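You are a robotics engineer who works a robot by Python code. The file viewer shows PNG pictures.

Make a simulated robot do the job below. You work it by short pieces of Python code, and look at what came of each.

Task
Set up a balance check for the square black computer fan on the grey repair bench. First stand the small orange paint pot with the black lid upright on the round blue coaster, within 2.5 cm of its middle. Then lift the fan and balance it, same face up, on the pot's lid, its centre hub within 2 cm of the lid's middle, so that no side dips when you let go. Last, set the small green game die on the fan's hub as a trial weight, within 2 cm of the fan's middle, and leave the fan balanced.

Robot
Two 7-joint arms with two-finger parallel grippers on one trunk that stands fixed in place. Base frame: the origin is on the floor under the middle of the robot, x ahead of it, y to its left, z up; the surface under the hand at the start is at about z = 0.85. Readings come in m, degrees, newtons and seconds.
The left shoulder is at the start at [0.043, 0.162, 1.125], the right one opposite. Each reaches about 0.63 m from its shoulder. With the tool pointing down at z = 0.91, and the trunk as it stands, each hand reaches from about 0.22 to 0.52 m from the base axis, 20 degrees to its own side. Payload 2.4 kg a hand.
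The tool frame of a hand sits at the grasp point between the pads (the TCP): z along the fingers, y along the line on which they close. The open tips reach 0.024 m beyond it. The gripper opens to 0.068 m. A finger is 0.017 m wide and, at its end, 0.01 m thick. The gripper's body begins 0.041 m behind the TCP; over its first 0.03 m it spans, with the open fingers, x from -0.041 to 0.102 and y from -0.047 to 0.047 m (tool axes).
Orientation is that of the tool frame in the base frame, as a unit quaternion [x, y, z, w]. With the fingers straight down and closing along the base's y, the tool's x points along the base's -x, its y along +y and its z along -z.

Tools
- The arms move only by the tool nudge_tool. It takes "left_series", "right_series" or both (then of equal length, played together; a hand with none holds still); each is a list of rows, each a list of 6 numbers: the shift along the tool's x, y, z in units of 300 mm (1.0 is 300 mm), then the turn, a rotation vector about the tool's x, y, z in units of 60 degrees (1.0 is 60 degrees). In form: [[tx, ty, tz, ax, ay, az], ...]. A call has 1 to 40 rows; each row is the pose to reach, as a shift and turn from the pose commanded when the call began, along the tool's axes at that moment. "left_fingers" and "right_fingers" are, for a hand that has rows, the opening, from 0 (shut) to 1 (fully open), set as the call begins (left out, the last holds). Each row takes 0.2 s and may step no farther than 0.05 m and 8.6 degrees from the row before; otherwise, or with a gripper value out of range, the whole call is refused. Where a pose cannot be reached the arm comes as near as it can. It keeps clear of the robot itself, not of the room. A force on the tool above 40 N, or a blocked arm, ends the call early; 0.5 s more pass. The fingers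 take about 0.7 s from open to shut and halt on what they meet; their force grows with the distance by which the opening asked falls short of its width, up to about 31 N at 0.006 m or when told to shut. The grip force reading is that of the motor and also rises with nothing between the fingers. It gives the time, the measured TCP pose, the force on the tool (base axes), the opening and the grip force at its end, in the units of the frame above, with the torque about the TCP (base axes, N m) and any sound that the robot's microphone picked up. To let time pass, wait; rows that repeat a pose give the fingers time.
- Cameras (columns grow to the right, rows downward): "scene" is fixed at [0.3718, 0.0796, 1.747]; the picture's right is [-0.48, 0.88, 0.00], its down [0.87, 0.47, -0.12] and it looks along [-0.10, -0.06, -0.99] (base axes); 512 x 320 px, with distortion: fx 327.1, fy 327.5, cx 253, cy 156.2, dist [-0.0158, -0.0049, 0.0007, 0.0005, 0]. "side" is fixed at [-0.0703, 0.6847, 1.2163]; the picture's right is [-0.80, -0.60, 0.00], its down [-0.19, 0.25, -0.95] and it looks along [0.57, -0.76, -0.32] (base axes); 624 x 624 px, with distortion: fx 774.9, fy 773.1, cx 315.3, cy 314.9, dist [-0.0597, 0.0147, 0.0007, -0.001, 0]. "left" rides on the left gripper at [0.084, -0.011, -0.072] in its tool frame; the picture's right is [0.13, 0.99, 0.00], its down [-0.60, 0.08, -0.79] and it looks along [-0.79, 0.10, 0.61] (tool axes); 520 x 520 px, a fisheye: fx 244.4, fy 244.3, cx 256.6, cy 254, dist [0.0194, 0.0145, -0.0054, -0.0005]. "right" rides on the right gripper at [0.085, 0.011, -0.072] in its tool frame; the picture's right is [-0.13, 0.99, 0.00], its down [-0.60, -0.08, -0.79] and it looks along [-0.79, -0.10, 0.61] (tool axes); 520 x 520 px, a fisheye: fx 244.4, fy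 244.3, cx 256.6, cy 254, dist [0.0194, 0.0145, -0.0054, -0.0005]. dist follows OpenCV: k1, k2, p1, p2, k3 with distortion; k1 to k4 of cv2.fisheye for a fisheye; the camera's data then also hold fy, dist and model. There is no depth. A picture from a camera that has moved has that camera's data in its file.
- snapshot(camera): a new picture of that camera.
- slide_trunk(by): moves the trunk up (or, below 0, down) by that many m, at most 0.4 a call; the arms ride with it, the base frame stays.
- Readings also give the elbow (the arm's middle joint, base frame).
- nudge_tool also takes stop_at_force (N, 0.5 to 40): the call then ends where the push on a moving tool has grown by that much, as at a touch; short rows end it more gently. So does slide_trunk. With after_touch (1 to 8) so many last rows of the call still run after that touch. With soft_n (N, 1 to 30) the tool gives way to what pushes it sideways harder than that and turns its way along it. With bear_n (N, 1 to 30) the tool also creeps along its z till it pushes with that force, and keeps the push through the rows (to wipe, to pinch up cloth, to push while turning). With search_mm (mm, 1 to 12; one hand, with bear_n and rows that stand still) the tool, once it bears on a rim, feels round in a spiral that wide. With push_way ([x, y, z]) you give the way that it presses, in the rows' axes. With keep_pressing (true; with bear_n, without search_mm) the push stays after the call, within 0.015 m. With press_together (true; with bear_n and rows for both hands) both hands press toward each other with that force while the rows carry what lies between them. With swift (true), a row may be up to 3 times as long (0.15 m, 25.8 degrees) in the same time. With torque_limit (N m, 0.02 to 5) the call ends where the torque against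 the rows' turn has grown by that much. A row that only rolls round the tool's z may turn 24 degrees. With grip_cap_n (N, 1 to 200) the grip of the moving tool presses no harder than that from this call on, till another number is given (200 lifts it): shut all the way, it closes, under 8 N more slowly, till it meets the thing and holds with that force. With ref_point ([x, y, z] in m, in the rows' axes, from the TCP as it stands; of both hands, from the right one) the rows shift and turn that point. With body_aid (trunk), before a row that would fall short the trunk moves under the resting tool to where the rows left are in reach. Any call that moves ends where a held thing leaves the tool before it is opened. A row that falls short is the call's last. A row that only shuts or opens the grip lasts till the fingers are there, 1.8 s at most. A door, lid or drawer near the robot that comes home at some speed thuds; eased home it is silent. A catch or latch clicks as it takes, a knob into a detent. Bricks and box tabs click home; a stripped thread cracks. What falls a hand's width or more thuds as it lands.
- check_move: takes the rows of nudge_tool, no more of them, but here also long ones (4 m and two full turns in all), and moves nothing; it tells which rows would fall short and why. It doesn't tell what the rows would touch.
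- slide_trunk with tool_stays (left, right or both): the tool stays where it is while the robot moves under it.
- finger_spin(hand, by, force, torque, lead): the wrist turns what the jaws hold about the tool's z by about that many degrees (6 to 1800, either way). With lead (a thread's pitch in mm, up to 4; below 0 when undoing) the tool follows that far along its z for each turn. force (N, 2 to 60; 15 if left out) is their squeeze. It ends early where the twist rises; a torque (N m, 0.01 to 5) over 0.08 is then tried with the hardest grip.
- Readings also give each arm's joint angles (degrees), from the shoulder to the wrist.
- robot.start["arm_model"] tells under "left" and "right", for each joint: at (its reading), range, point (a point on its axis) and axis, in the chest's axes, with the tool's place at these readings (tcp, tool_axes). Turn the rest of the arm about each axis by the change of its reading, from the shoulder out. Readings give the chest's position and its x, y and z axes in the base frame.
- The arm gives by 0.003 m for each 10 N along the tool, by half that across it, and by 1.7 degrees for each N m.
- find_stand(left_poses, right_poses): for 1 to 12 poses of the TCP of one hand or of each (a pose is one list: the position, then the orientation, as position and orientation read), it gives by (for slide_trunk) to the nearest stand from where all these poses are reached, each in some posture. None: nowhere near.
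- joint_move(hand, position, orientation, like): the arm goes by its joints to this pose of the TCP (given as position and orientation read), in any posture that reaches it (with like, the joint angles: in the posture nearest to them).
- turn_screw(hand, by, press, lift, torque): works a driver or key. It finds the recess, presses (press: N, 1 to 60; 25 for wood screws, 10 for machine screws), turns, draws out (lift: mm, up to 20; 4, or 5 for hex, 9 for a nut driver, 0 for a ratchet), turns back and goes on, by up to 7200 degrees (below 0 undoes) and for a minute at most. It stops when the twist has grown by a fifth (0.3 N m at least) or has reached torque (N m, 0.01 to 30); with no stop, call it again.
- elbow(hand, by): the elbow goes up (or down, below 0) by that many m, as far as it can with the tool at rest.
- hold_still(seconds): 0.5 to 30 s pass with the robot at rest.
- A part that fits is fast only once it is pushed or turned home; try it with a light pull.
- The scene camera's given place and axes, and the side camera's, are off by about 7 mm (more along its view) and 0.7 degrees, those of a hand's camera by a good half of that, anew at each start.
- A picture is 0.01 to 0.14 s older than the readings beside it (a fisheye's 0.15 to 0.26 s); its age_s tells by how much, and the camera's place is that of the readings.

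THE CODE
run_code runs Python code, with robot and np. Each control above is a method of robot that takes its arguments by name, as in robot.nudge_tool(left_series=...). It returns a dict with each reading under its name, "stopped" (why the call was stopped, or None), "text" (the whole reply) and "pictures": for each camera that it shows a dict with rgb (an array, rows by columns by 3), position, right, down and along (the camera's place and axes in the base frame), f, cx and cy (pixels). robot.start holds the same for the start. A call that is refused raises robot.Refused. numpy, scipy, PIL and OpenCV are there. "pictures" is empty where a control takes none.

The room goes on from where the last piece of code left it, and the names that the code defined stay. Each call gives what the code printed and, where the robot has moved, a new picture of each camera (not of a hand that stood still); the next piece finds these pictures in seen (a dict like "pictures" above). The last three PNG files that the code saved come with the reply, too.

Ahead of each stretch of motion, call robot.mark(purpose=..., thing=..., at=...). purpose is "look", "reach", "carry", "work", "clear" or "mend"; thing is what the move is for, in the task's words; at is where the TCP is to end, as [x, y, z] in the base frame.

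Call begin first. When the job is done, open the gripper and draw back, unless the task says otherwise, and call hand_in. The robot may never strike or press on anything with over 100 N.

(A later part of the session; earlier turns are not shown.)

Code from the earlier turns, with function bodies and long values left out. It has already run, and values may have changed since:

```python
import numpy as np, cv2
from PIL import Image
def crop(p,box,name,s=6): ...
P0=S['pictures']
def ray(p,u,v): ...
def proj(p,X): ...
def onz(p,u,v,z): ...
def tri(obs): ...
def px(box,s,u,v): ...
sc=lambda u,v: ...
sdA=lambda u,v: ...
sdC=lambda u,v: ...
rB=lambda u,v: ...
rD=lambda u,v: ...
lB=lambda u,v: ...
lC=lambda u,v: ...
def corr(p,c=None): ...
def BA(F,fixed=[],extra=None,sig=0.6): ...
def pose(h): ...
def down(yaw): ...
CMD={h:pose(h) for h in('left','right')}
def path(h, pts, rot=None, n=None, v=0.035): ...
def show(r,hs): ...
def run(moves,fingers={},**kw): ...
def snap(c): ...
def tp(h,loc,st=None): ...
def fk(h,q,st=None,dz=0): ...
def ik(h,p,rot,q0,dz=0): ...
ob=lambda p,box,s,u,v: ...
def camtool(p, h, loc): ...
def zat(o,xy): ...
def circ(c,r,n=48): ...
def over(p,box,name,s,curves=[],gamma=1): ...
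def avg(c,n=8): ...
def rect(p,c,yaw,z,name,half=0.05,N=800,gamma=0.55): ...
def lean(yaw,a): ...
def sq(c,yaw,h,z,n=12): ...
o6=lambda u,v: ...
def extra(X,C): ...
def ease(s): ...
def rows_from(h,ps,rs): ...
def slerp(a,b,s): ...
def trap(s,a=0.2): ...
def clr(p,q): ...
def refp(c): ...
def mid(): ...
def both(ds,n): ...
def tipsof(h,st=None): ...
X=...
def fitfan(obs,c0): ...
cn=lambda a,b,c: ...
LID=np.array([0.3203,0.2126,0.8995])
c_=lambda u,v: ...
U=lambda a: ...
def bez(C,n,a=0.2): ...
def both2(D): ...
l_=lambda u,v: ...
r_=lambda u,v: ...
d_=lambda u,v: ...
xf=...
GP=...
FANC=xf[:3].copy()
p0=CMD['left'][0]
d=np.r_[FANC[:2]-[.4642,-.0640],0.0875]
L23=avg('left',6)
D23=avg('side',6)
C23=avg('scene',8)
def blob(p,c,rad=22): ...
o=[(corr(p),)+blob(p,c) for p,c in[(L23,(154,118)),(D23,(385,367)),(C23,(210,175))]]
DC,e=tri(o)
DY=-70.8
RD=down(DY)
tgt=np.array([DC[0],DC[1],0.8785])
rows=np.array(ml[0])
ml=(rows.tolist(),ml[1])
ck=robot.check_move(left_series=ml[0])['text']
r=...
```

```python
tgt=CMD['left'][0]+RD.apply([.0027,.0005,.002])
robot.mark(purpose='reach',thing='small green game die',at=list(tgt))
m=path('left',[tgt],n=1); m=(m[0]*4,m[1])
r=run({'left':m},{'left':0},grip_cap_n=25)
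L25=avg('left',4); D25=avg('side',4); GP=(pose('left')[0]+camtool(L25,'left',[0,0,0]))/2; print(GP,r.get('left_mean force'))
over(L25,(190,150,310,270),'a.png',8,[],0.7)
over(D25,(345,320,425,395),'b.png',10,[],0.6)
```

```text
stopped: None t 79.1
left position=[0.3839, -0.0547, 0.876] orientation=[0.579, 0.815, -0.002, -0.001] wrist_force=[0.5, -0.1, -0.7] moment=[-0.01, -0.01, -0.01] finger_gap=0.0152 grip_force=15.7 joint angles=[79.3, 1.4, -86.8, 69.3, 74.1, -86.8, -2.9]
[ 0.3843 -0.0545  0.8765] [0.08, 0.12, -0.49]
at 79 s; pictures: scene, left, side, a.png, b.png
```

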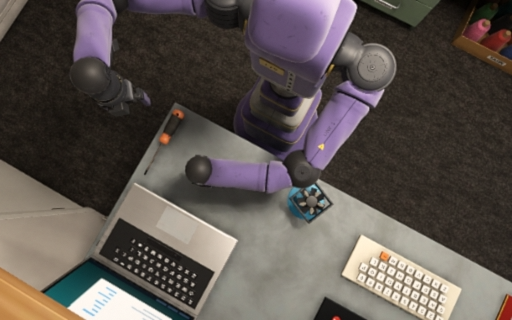

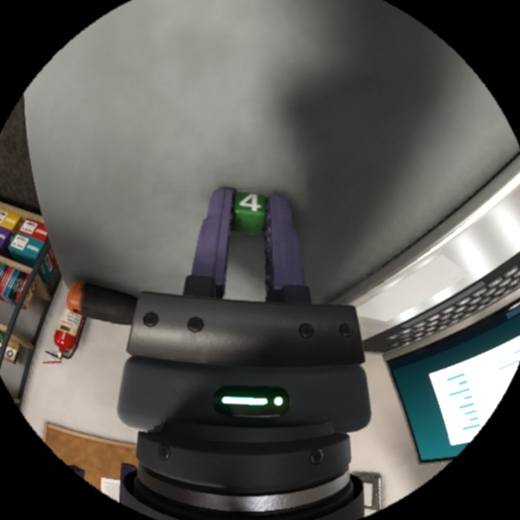

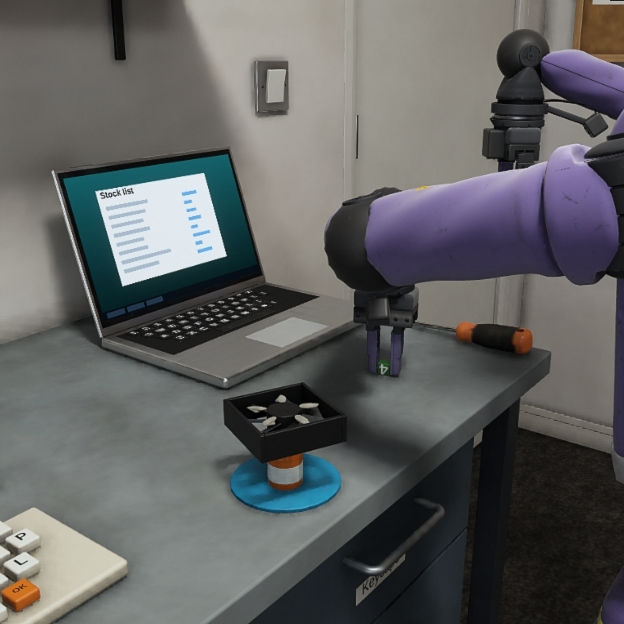

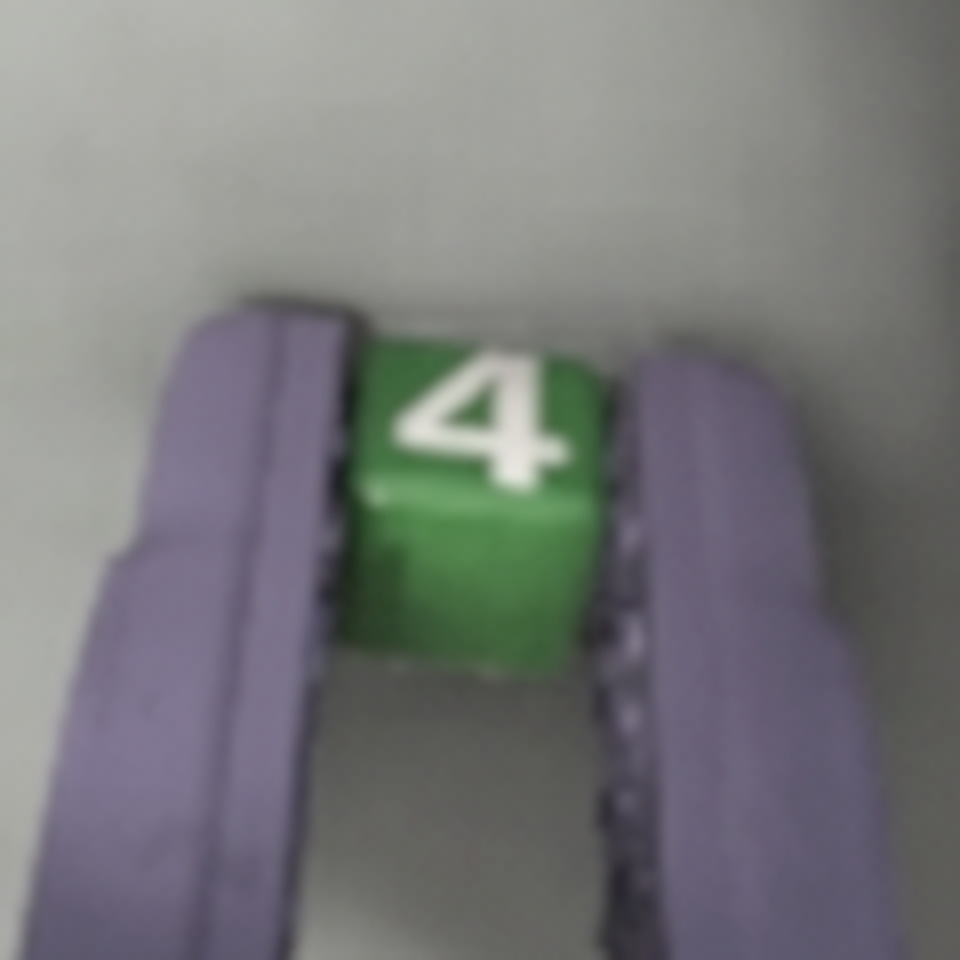

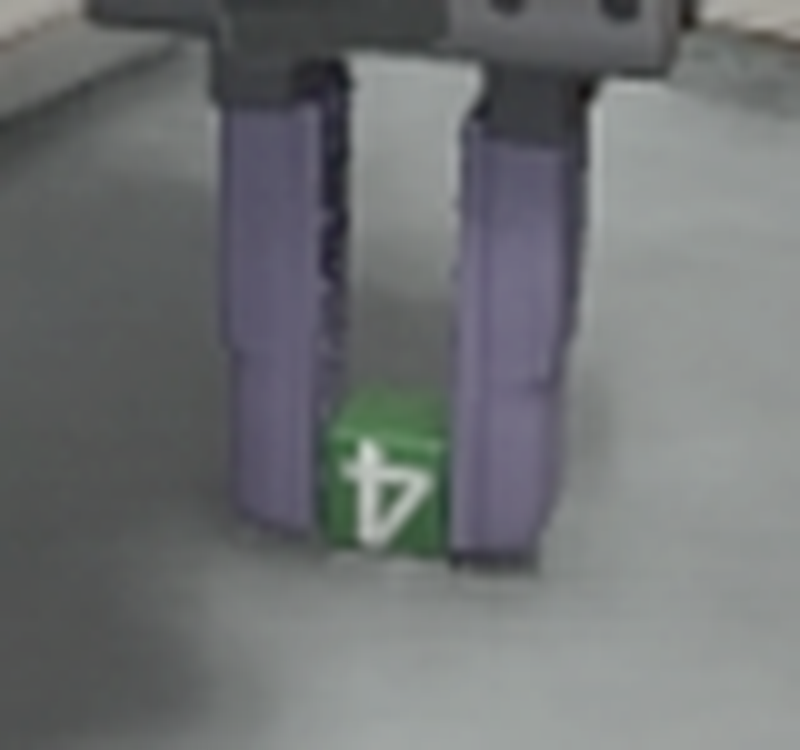

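```python
p0=CMD['left'][0]; PG=p0.copy()
d=np.r_[FANC[:2]-[.3851,-.0552],0.0875]
wp=p0+d*[.45,.45,0]+[0,0,.07]
robot.mark(purpose='carry',thing='small green game die',at=list(GP+wp-p0))
r=run({'left':path('left',[p0+[0,0,.035],wp],n=12)})
L26=avg('left',4)
over(L26,(190,150,310,270),'a.png',8,[],0.7)
```

```text
stopped: None t 82.6
left position=[0.3569, 0.0671, 0.9465] orientation=[0.579, 0.815, -0.001, 0.0] wrist_force=[0.4, -0.3, 0.1] moment=[0.01, 0.02, -0.04] finger_gap=0.0151 grip_force=20.6 joint angles=[85.1, 32.5, -80.7, 104.8, 82.6, -95.7, 0.4]
at 83 s; pictures: scene, left, side, a.png
```

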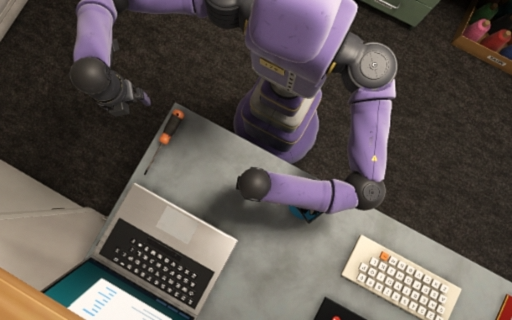

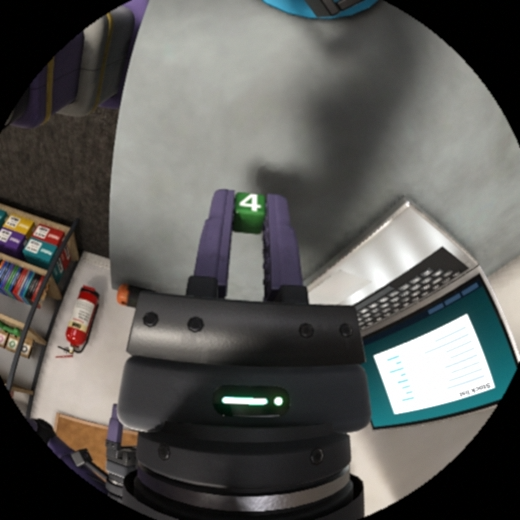

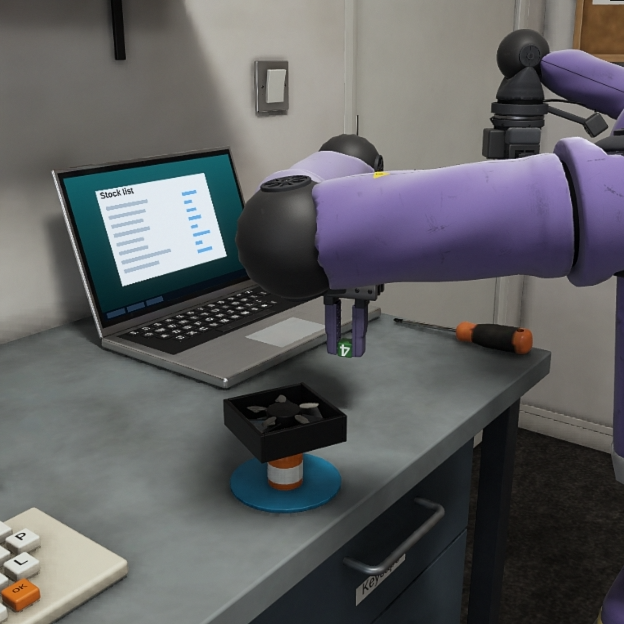

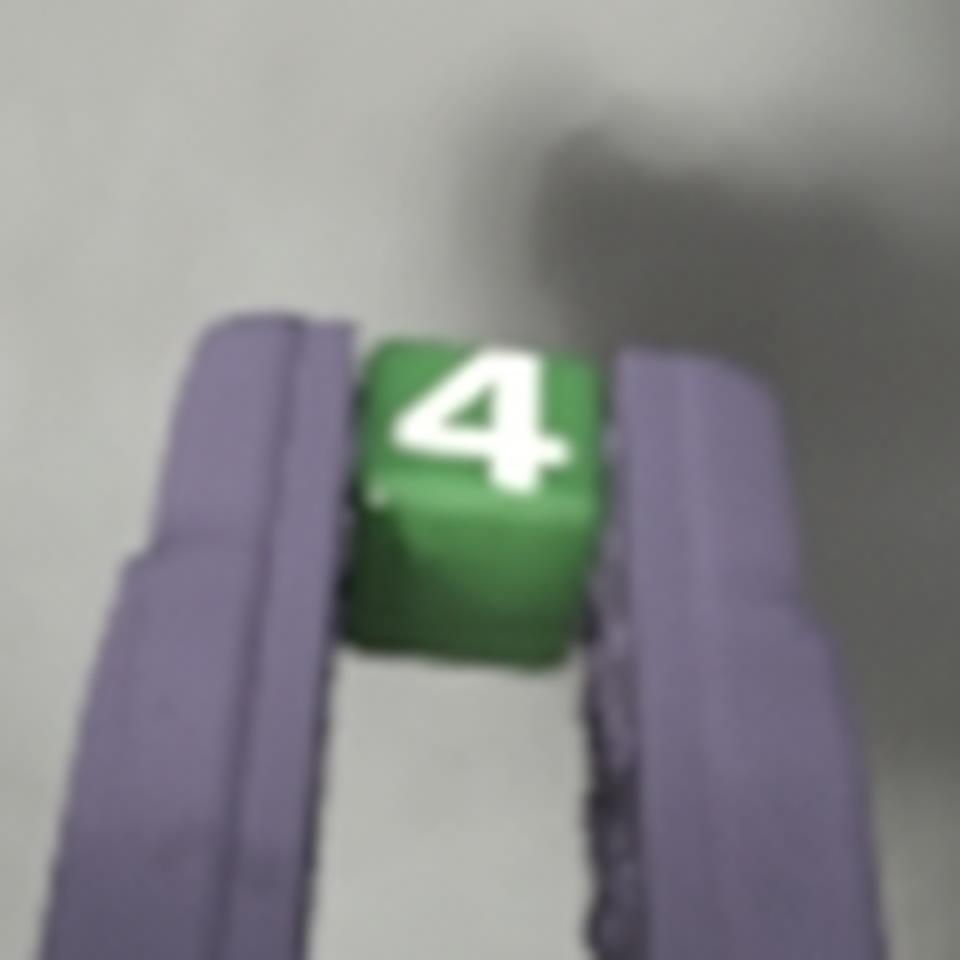

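```python
p0=CMD['left'][0]; tgt=PG+d-[0,0,.002]
ml=path('left',[p0+[-.01,.04,.03],tgt+[0.002,-.01,.025],tgt],n=12)
ck=robot.check_move(left_series=ml[0])['text']; print(ck)
if 'every row' in ck:
    robot.mark(purpose='carry',thing='small green game die',at=list(GP+tgt-PG))
    r=run({'left':ml}); print(GP+tgt-PG)
    L27=avg('left',4); D27=avg('side',4); print(camtool(L27,'left',[0,0,0]))
    over(L27,(160,100,340,270),'a.png',6,[circ(FANC+[0,0,.0103],.0144),sq(FANC,DY,.0075,.9355,2),sq(FANC,DY,.0075,.9505,2)],0.6)
    over(D27,(195,350,375,520),'b.png',6,[sq(FANC,DY,.0075,.9355,2),sq(FANC,DY,.0075,.9505,2)],0.5)
```

```text
every row is in reach
stopped: None t 85.9
left position=[0.3191, 0.215, 0.9626] orientation=[0.579, 0.815, -0.001, 0.0] wrist_force=[0.1, 0.0, -0.1] moment=[-0.01, 0.01, 0.0] finger_gap=0.0151 grip_force=20.5 joint angles=[85.4, 67.1, -77.7, 119.5, 88.2, -94.5, -18.9]
[0.319  0.2139 0.962 ]
[0.3187 0.2155 0.9612]
at 86 s; pictures: scene, left, side, a.png, b.png
```

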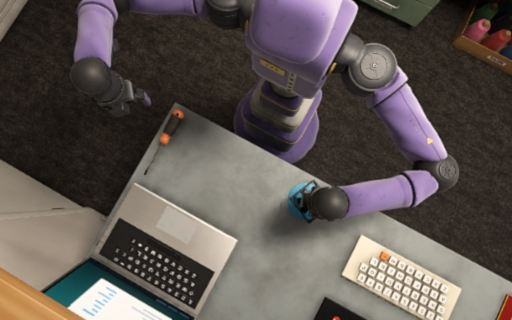

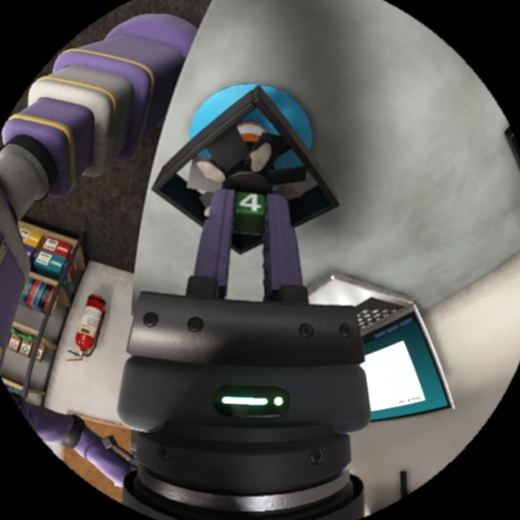

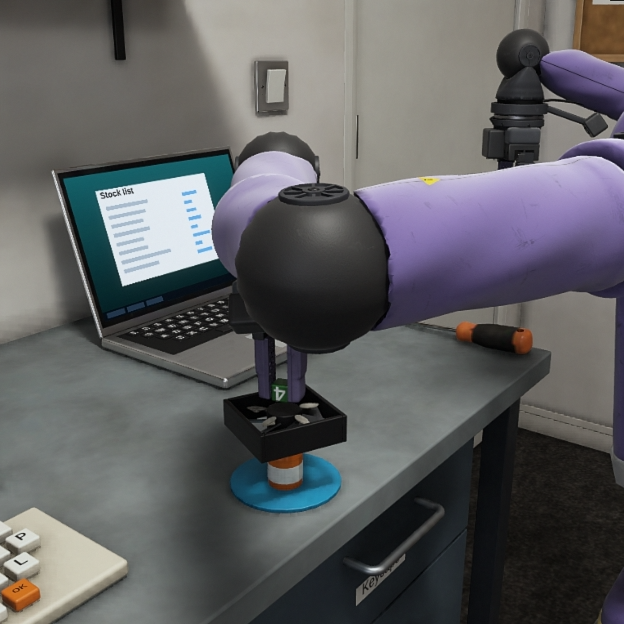

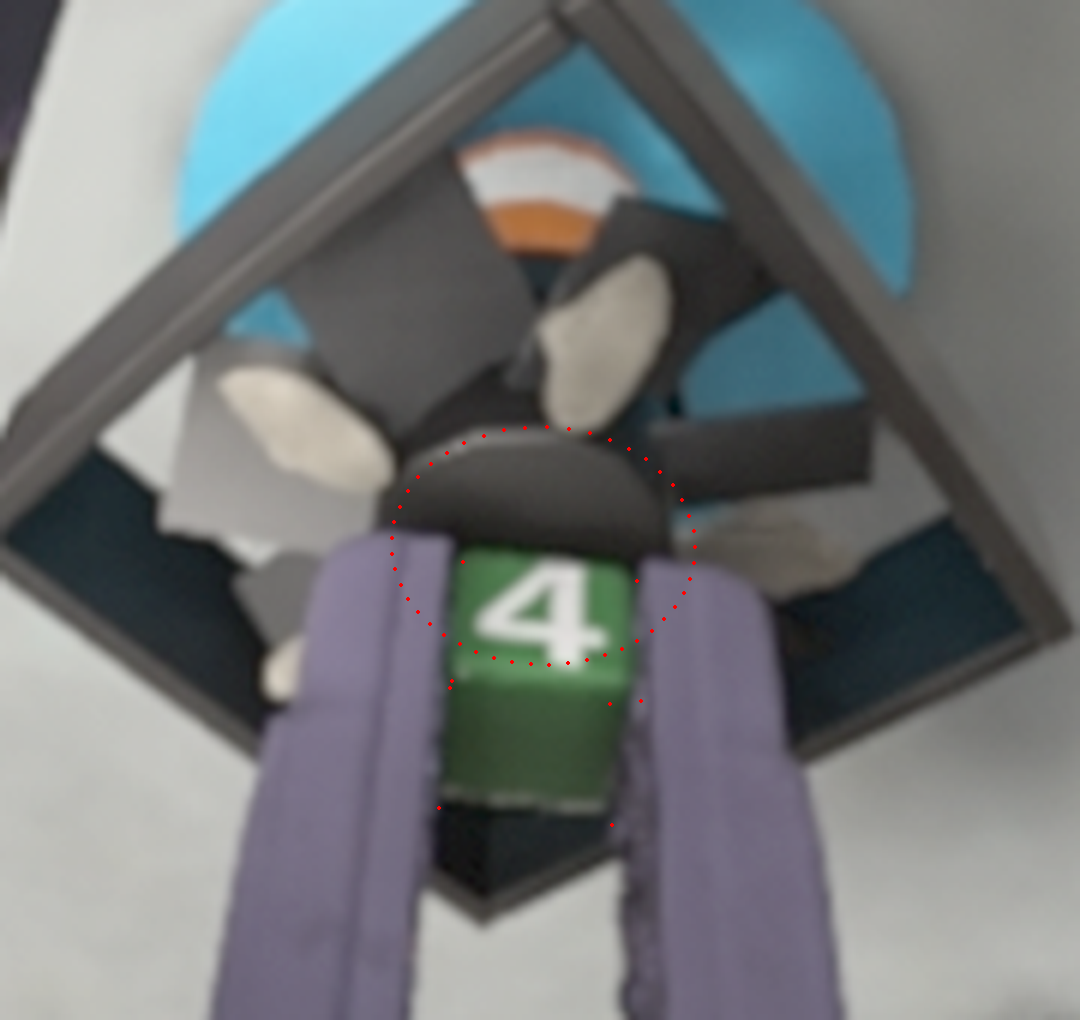

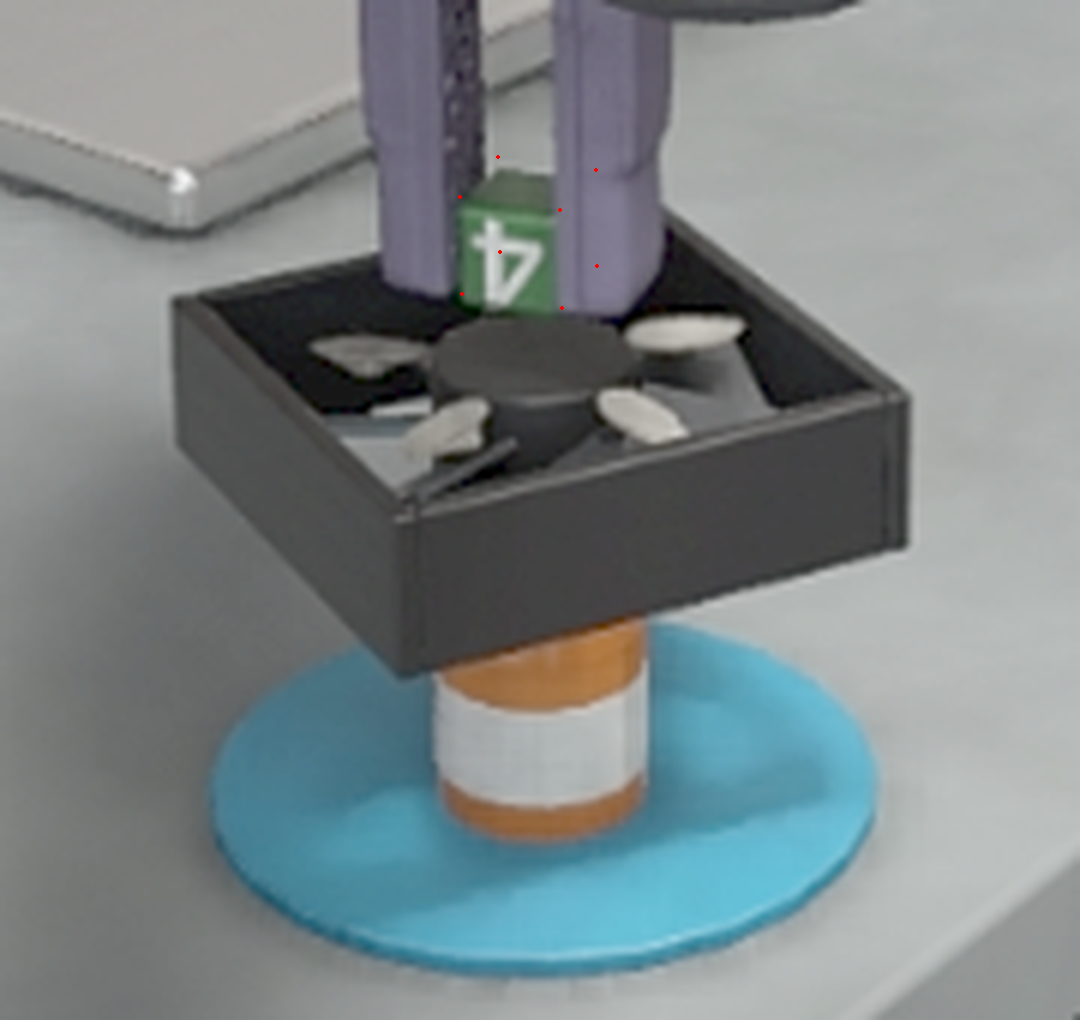

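```python
p0=CMD['left'][0]
D=np.array([[0,-.0007,-.002],[-.0002,-.0014,-.0045],[-.0003,-.0018,-.0065]]+[[-.0003,-.0018,-z] for z in(.0075,.0082,.0089,.0096,.0103,.011,.0117)])
robot.mark(purpose='carry',thing='small green game die',at=list(pose('left')[0]+[0,-.0018,-.01]))
r=run({'left':rows_from('left',p0+D,[RD]*len(D))},stop_at_force=2)
D28=avg('side',4)
over(D28,(195,350,375,520),'b.png',6,[sq(FANC,DY,.0075,.9255,2),sq(FANC,DY,.0075,.9405,2)],0.5)
```

```text
stopped: stopped in row 8 (left hand): the force on the tool changed by as much as was asked; the commanded pose now lies on the row's line, as far along as the tool got t 88.0
left position=[0.3191, 0.2129, 0.9533] orientation=[0.579, 0.815, -0.001, 0.0] wrist_force=[-0.6, 0.9, 1.9] moment=[0.04, 0.01, 0.03] finger_gap=0.0151 grip_force=20.4 joint angles=[84.2, 66.5, -78.2, 119.4, 87.0, -93.5, -18.4]
at 88 s; pictures: scene, left, side, b.png
```

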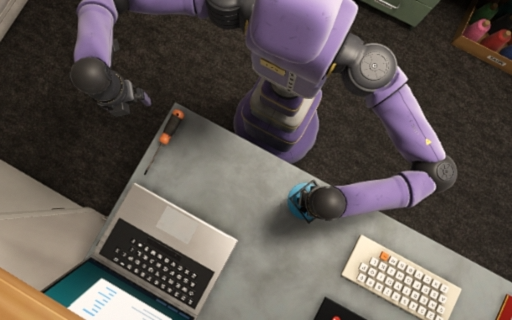

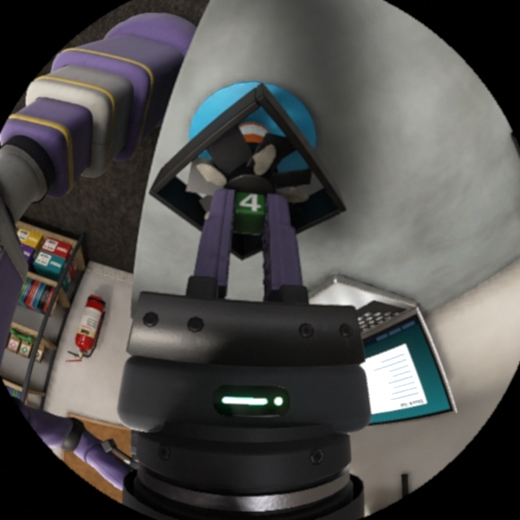

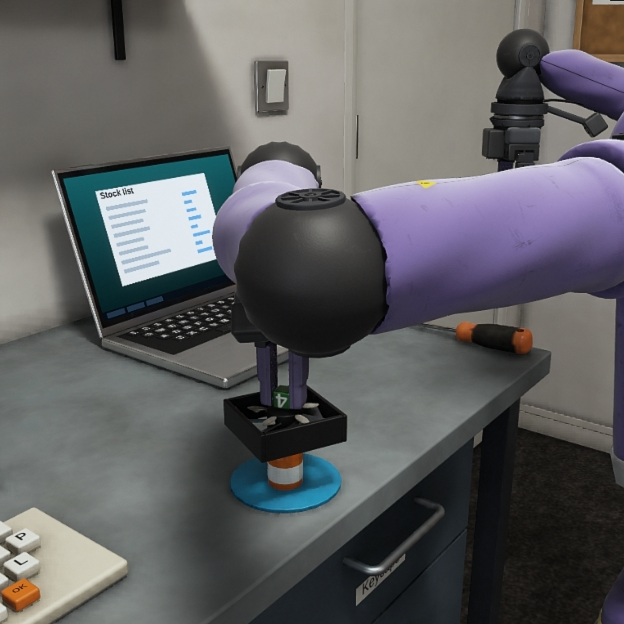

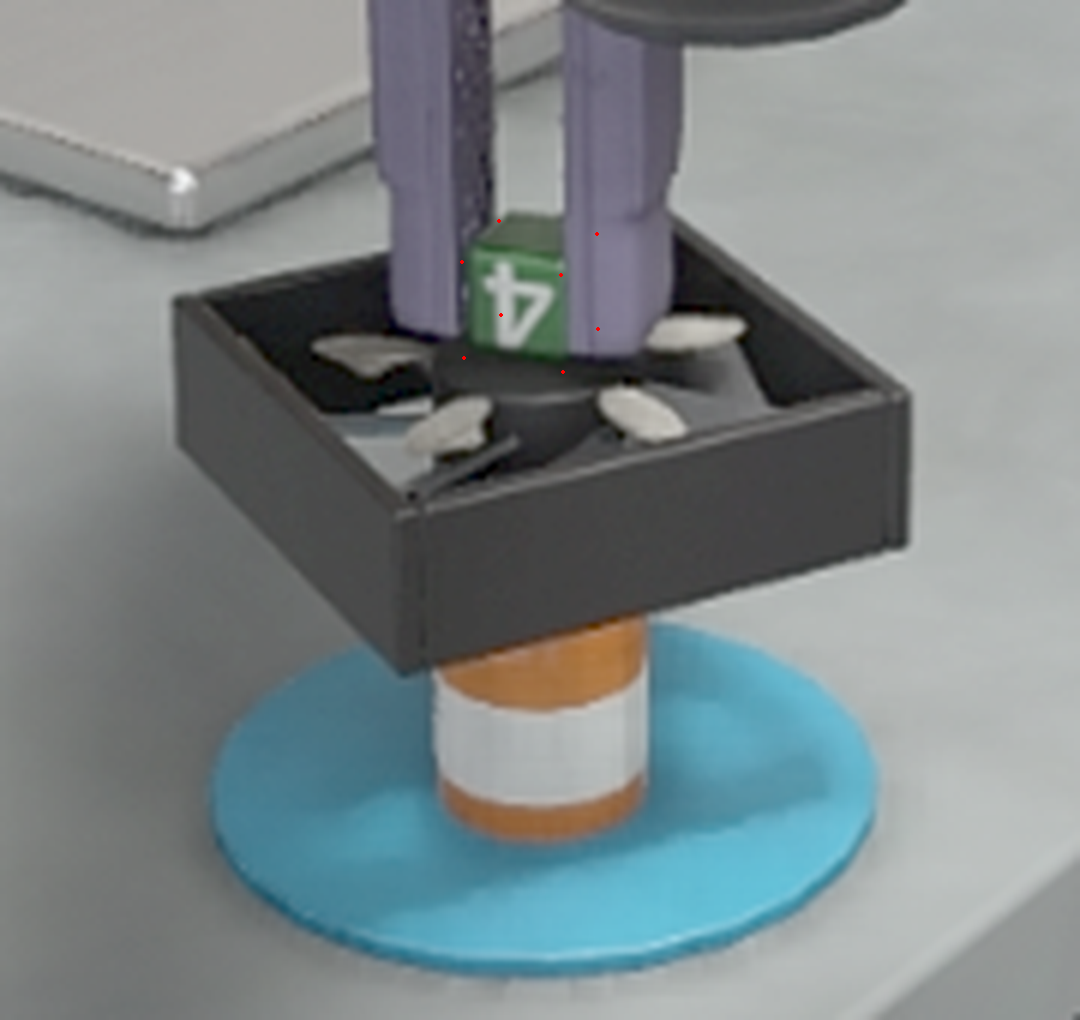

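```python
p0=CMD['left'][0]; tgt=np.array([0.325,0.29,1.06])
m=path('left',[p0+[0,0,.06],p0+[0,0,.09],tgt],n=9); m=([[0.]*6,[0.]*6,[0,0,-.0005/.3,0,0,0]]+m[0],m[1])
ck=robot.check_move(left_series=m[0])['text']; print(ck)
if 'every row' in ck:
    robot.mark(purpose='clear',thing='small green game die',at=list(tgt))
    r=run({'left':m},{'left':0.7})
    L29=avg('left',4); D29=avg('side',4); C29=avg('scene',8)
    over(L29,(190,110,310,230),'a.png',8,[],0.6)
    over(D29,(195,350,375,520),'b.png',6,[],0.5)
    over(C29,(280,175,340,230),'c.png',12,[],0.6)
```

```text
every row is in reach
stopped: None t 91.2
left position=[0.3256, 0.2894, 1.0611] orientation=[0.579, 0.815, -0.002, 0.0] wrist_force=[-0.7, 0.1, -0.3] moment=[0.03, -0.01, -0.01] finger_gap=0.0481 grip_force=0.2 joint angles=[97.0, 71.9, -67.8, 104.5, 97.0, -112.8, -36.7]
at 91 s; pictures: scene, left, side, a.png, b.png, c.png
```

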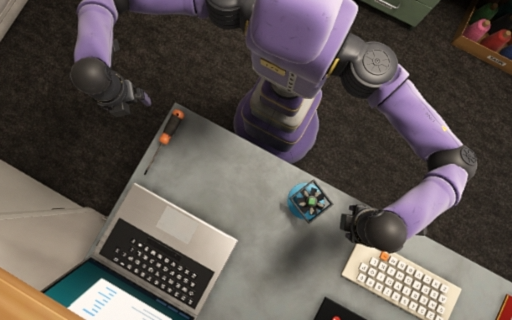

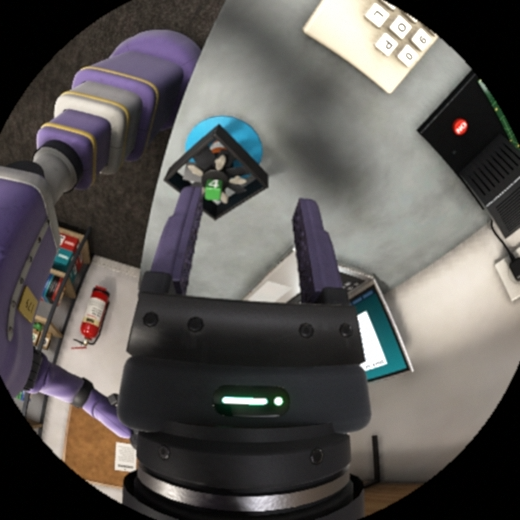

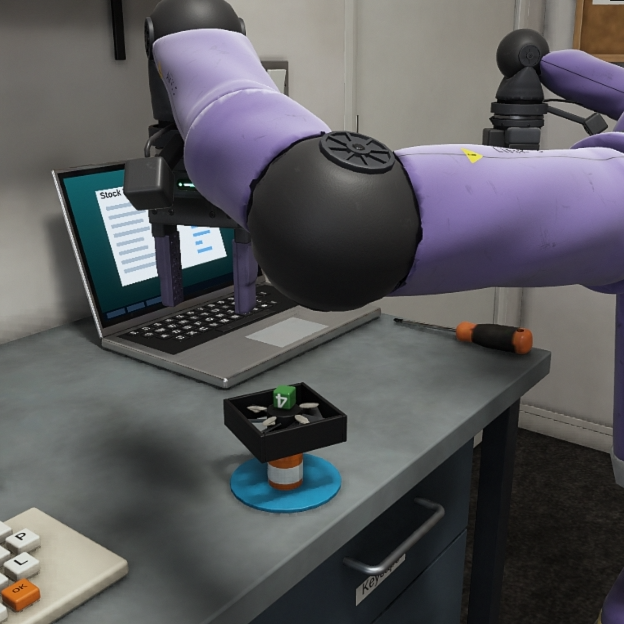

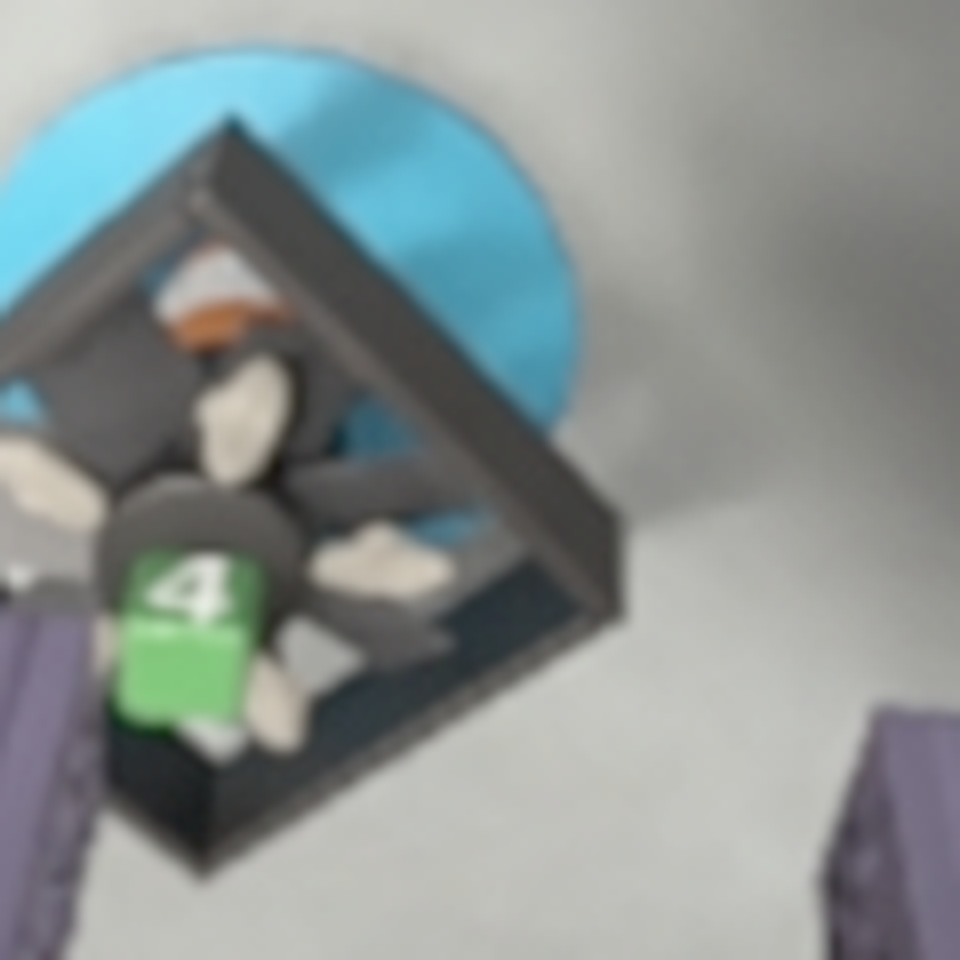

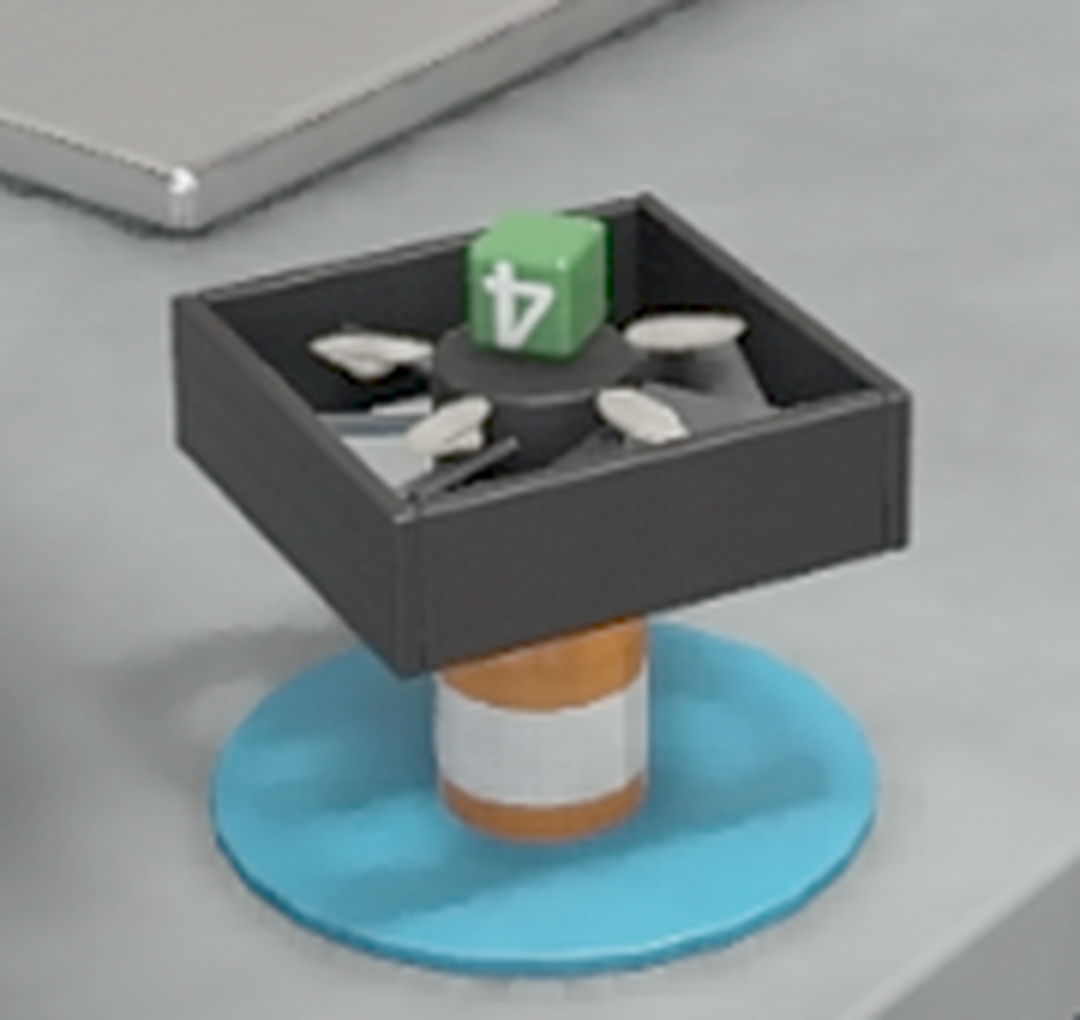

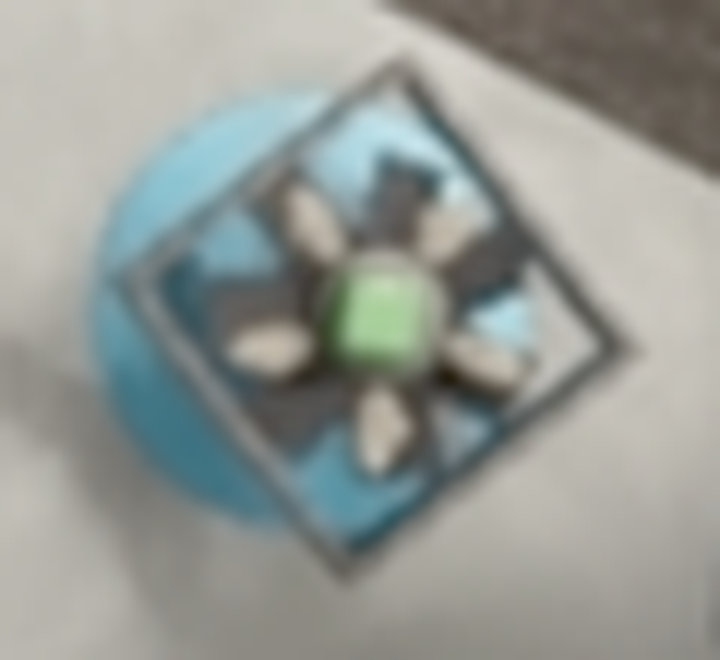

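```python
cc=lambda o:(corr(o[0]),)+o[1:]
dt=tri([cc(ob(D29,(195,350),6,540,235)),cc(ob(C29,(280,175),12,383,320)),cc(ob(L29,(190,110),8,182,677))])[0]
hb=tri([cc(ob(D29,(195,350),6,537,357)),cc(ob(C29,(280,175),12,378,319)),cc(ob(L29,(190,110),8,202,568))])[0]
print('die top',dt,'hub',hb,'die-hub',np.linalg.norm((dt-hb)[:2]),'hub-lid',np.linalg.norm((hb-LID)[:2]),'pot-coaster',np.linalg.norm((LID-X['coaster'])[:2]))
Image.fromarray(np.vstack([P0['scene']['rgb'],snap('scene')['rgb']])).resize((1024,1280),Image.LANCZOS).save('a.png')
```

```text
die top [0.3208 0.2112 0.9416] hub [0.3199 0.2136 0.9228] die-hub 0.0025776224610160954 hub-lid 0.0010677017391232987 pot-coaster 0.002541642623513134
at 91 s; pictures: a.png
```

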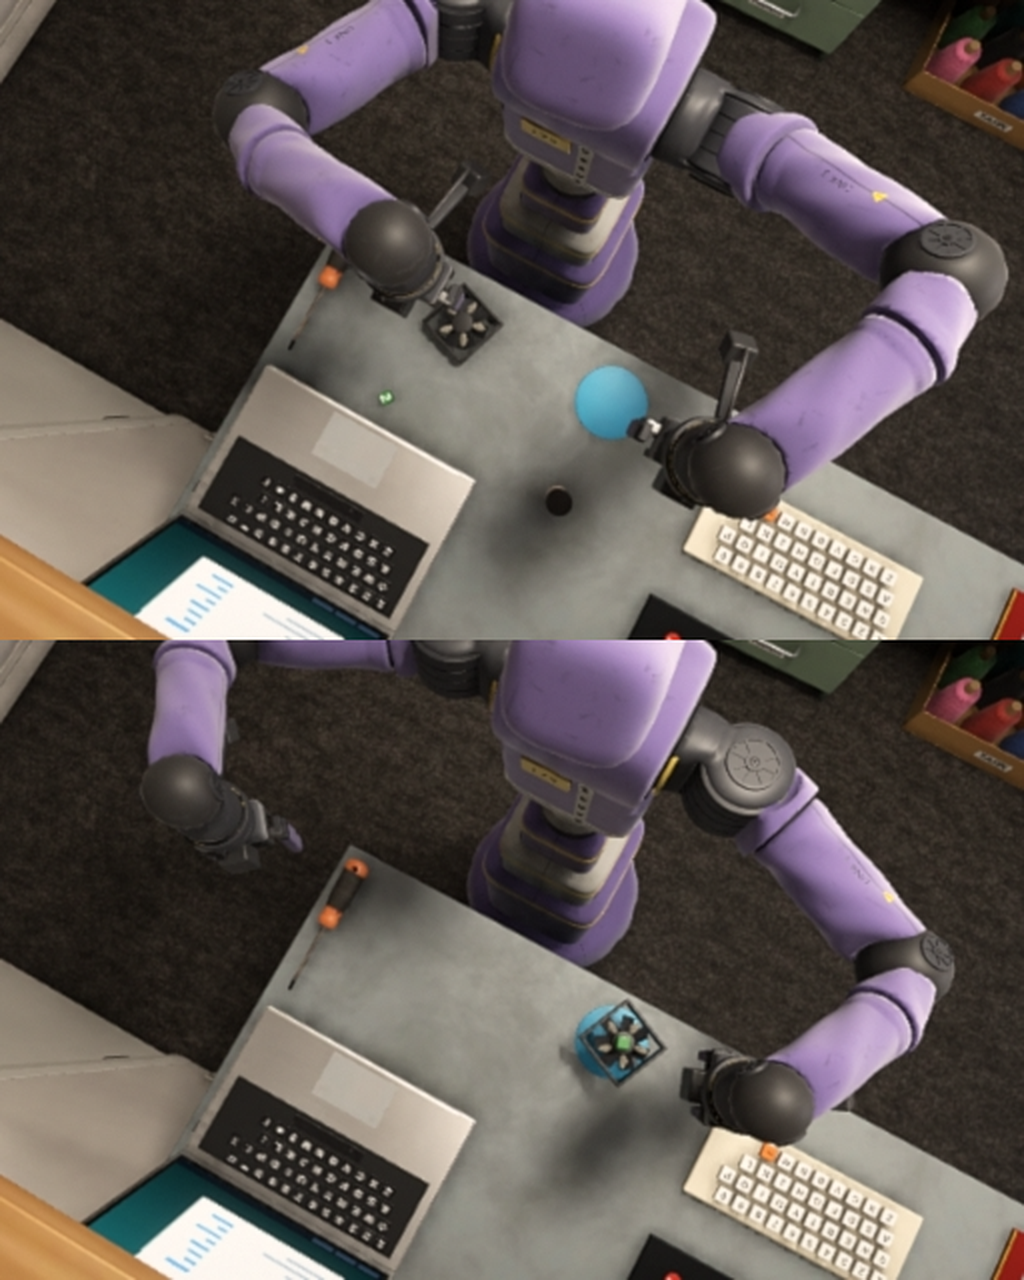

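Request:
hand_in()

```text
Handed in.
```

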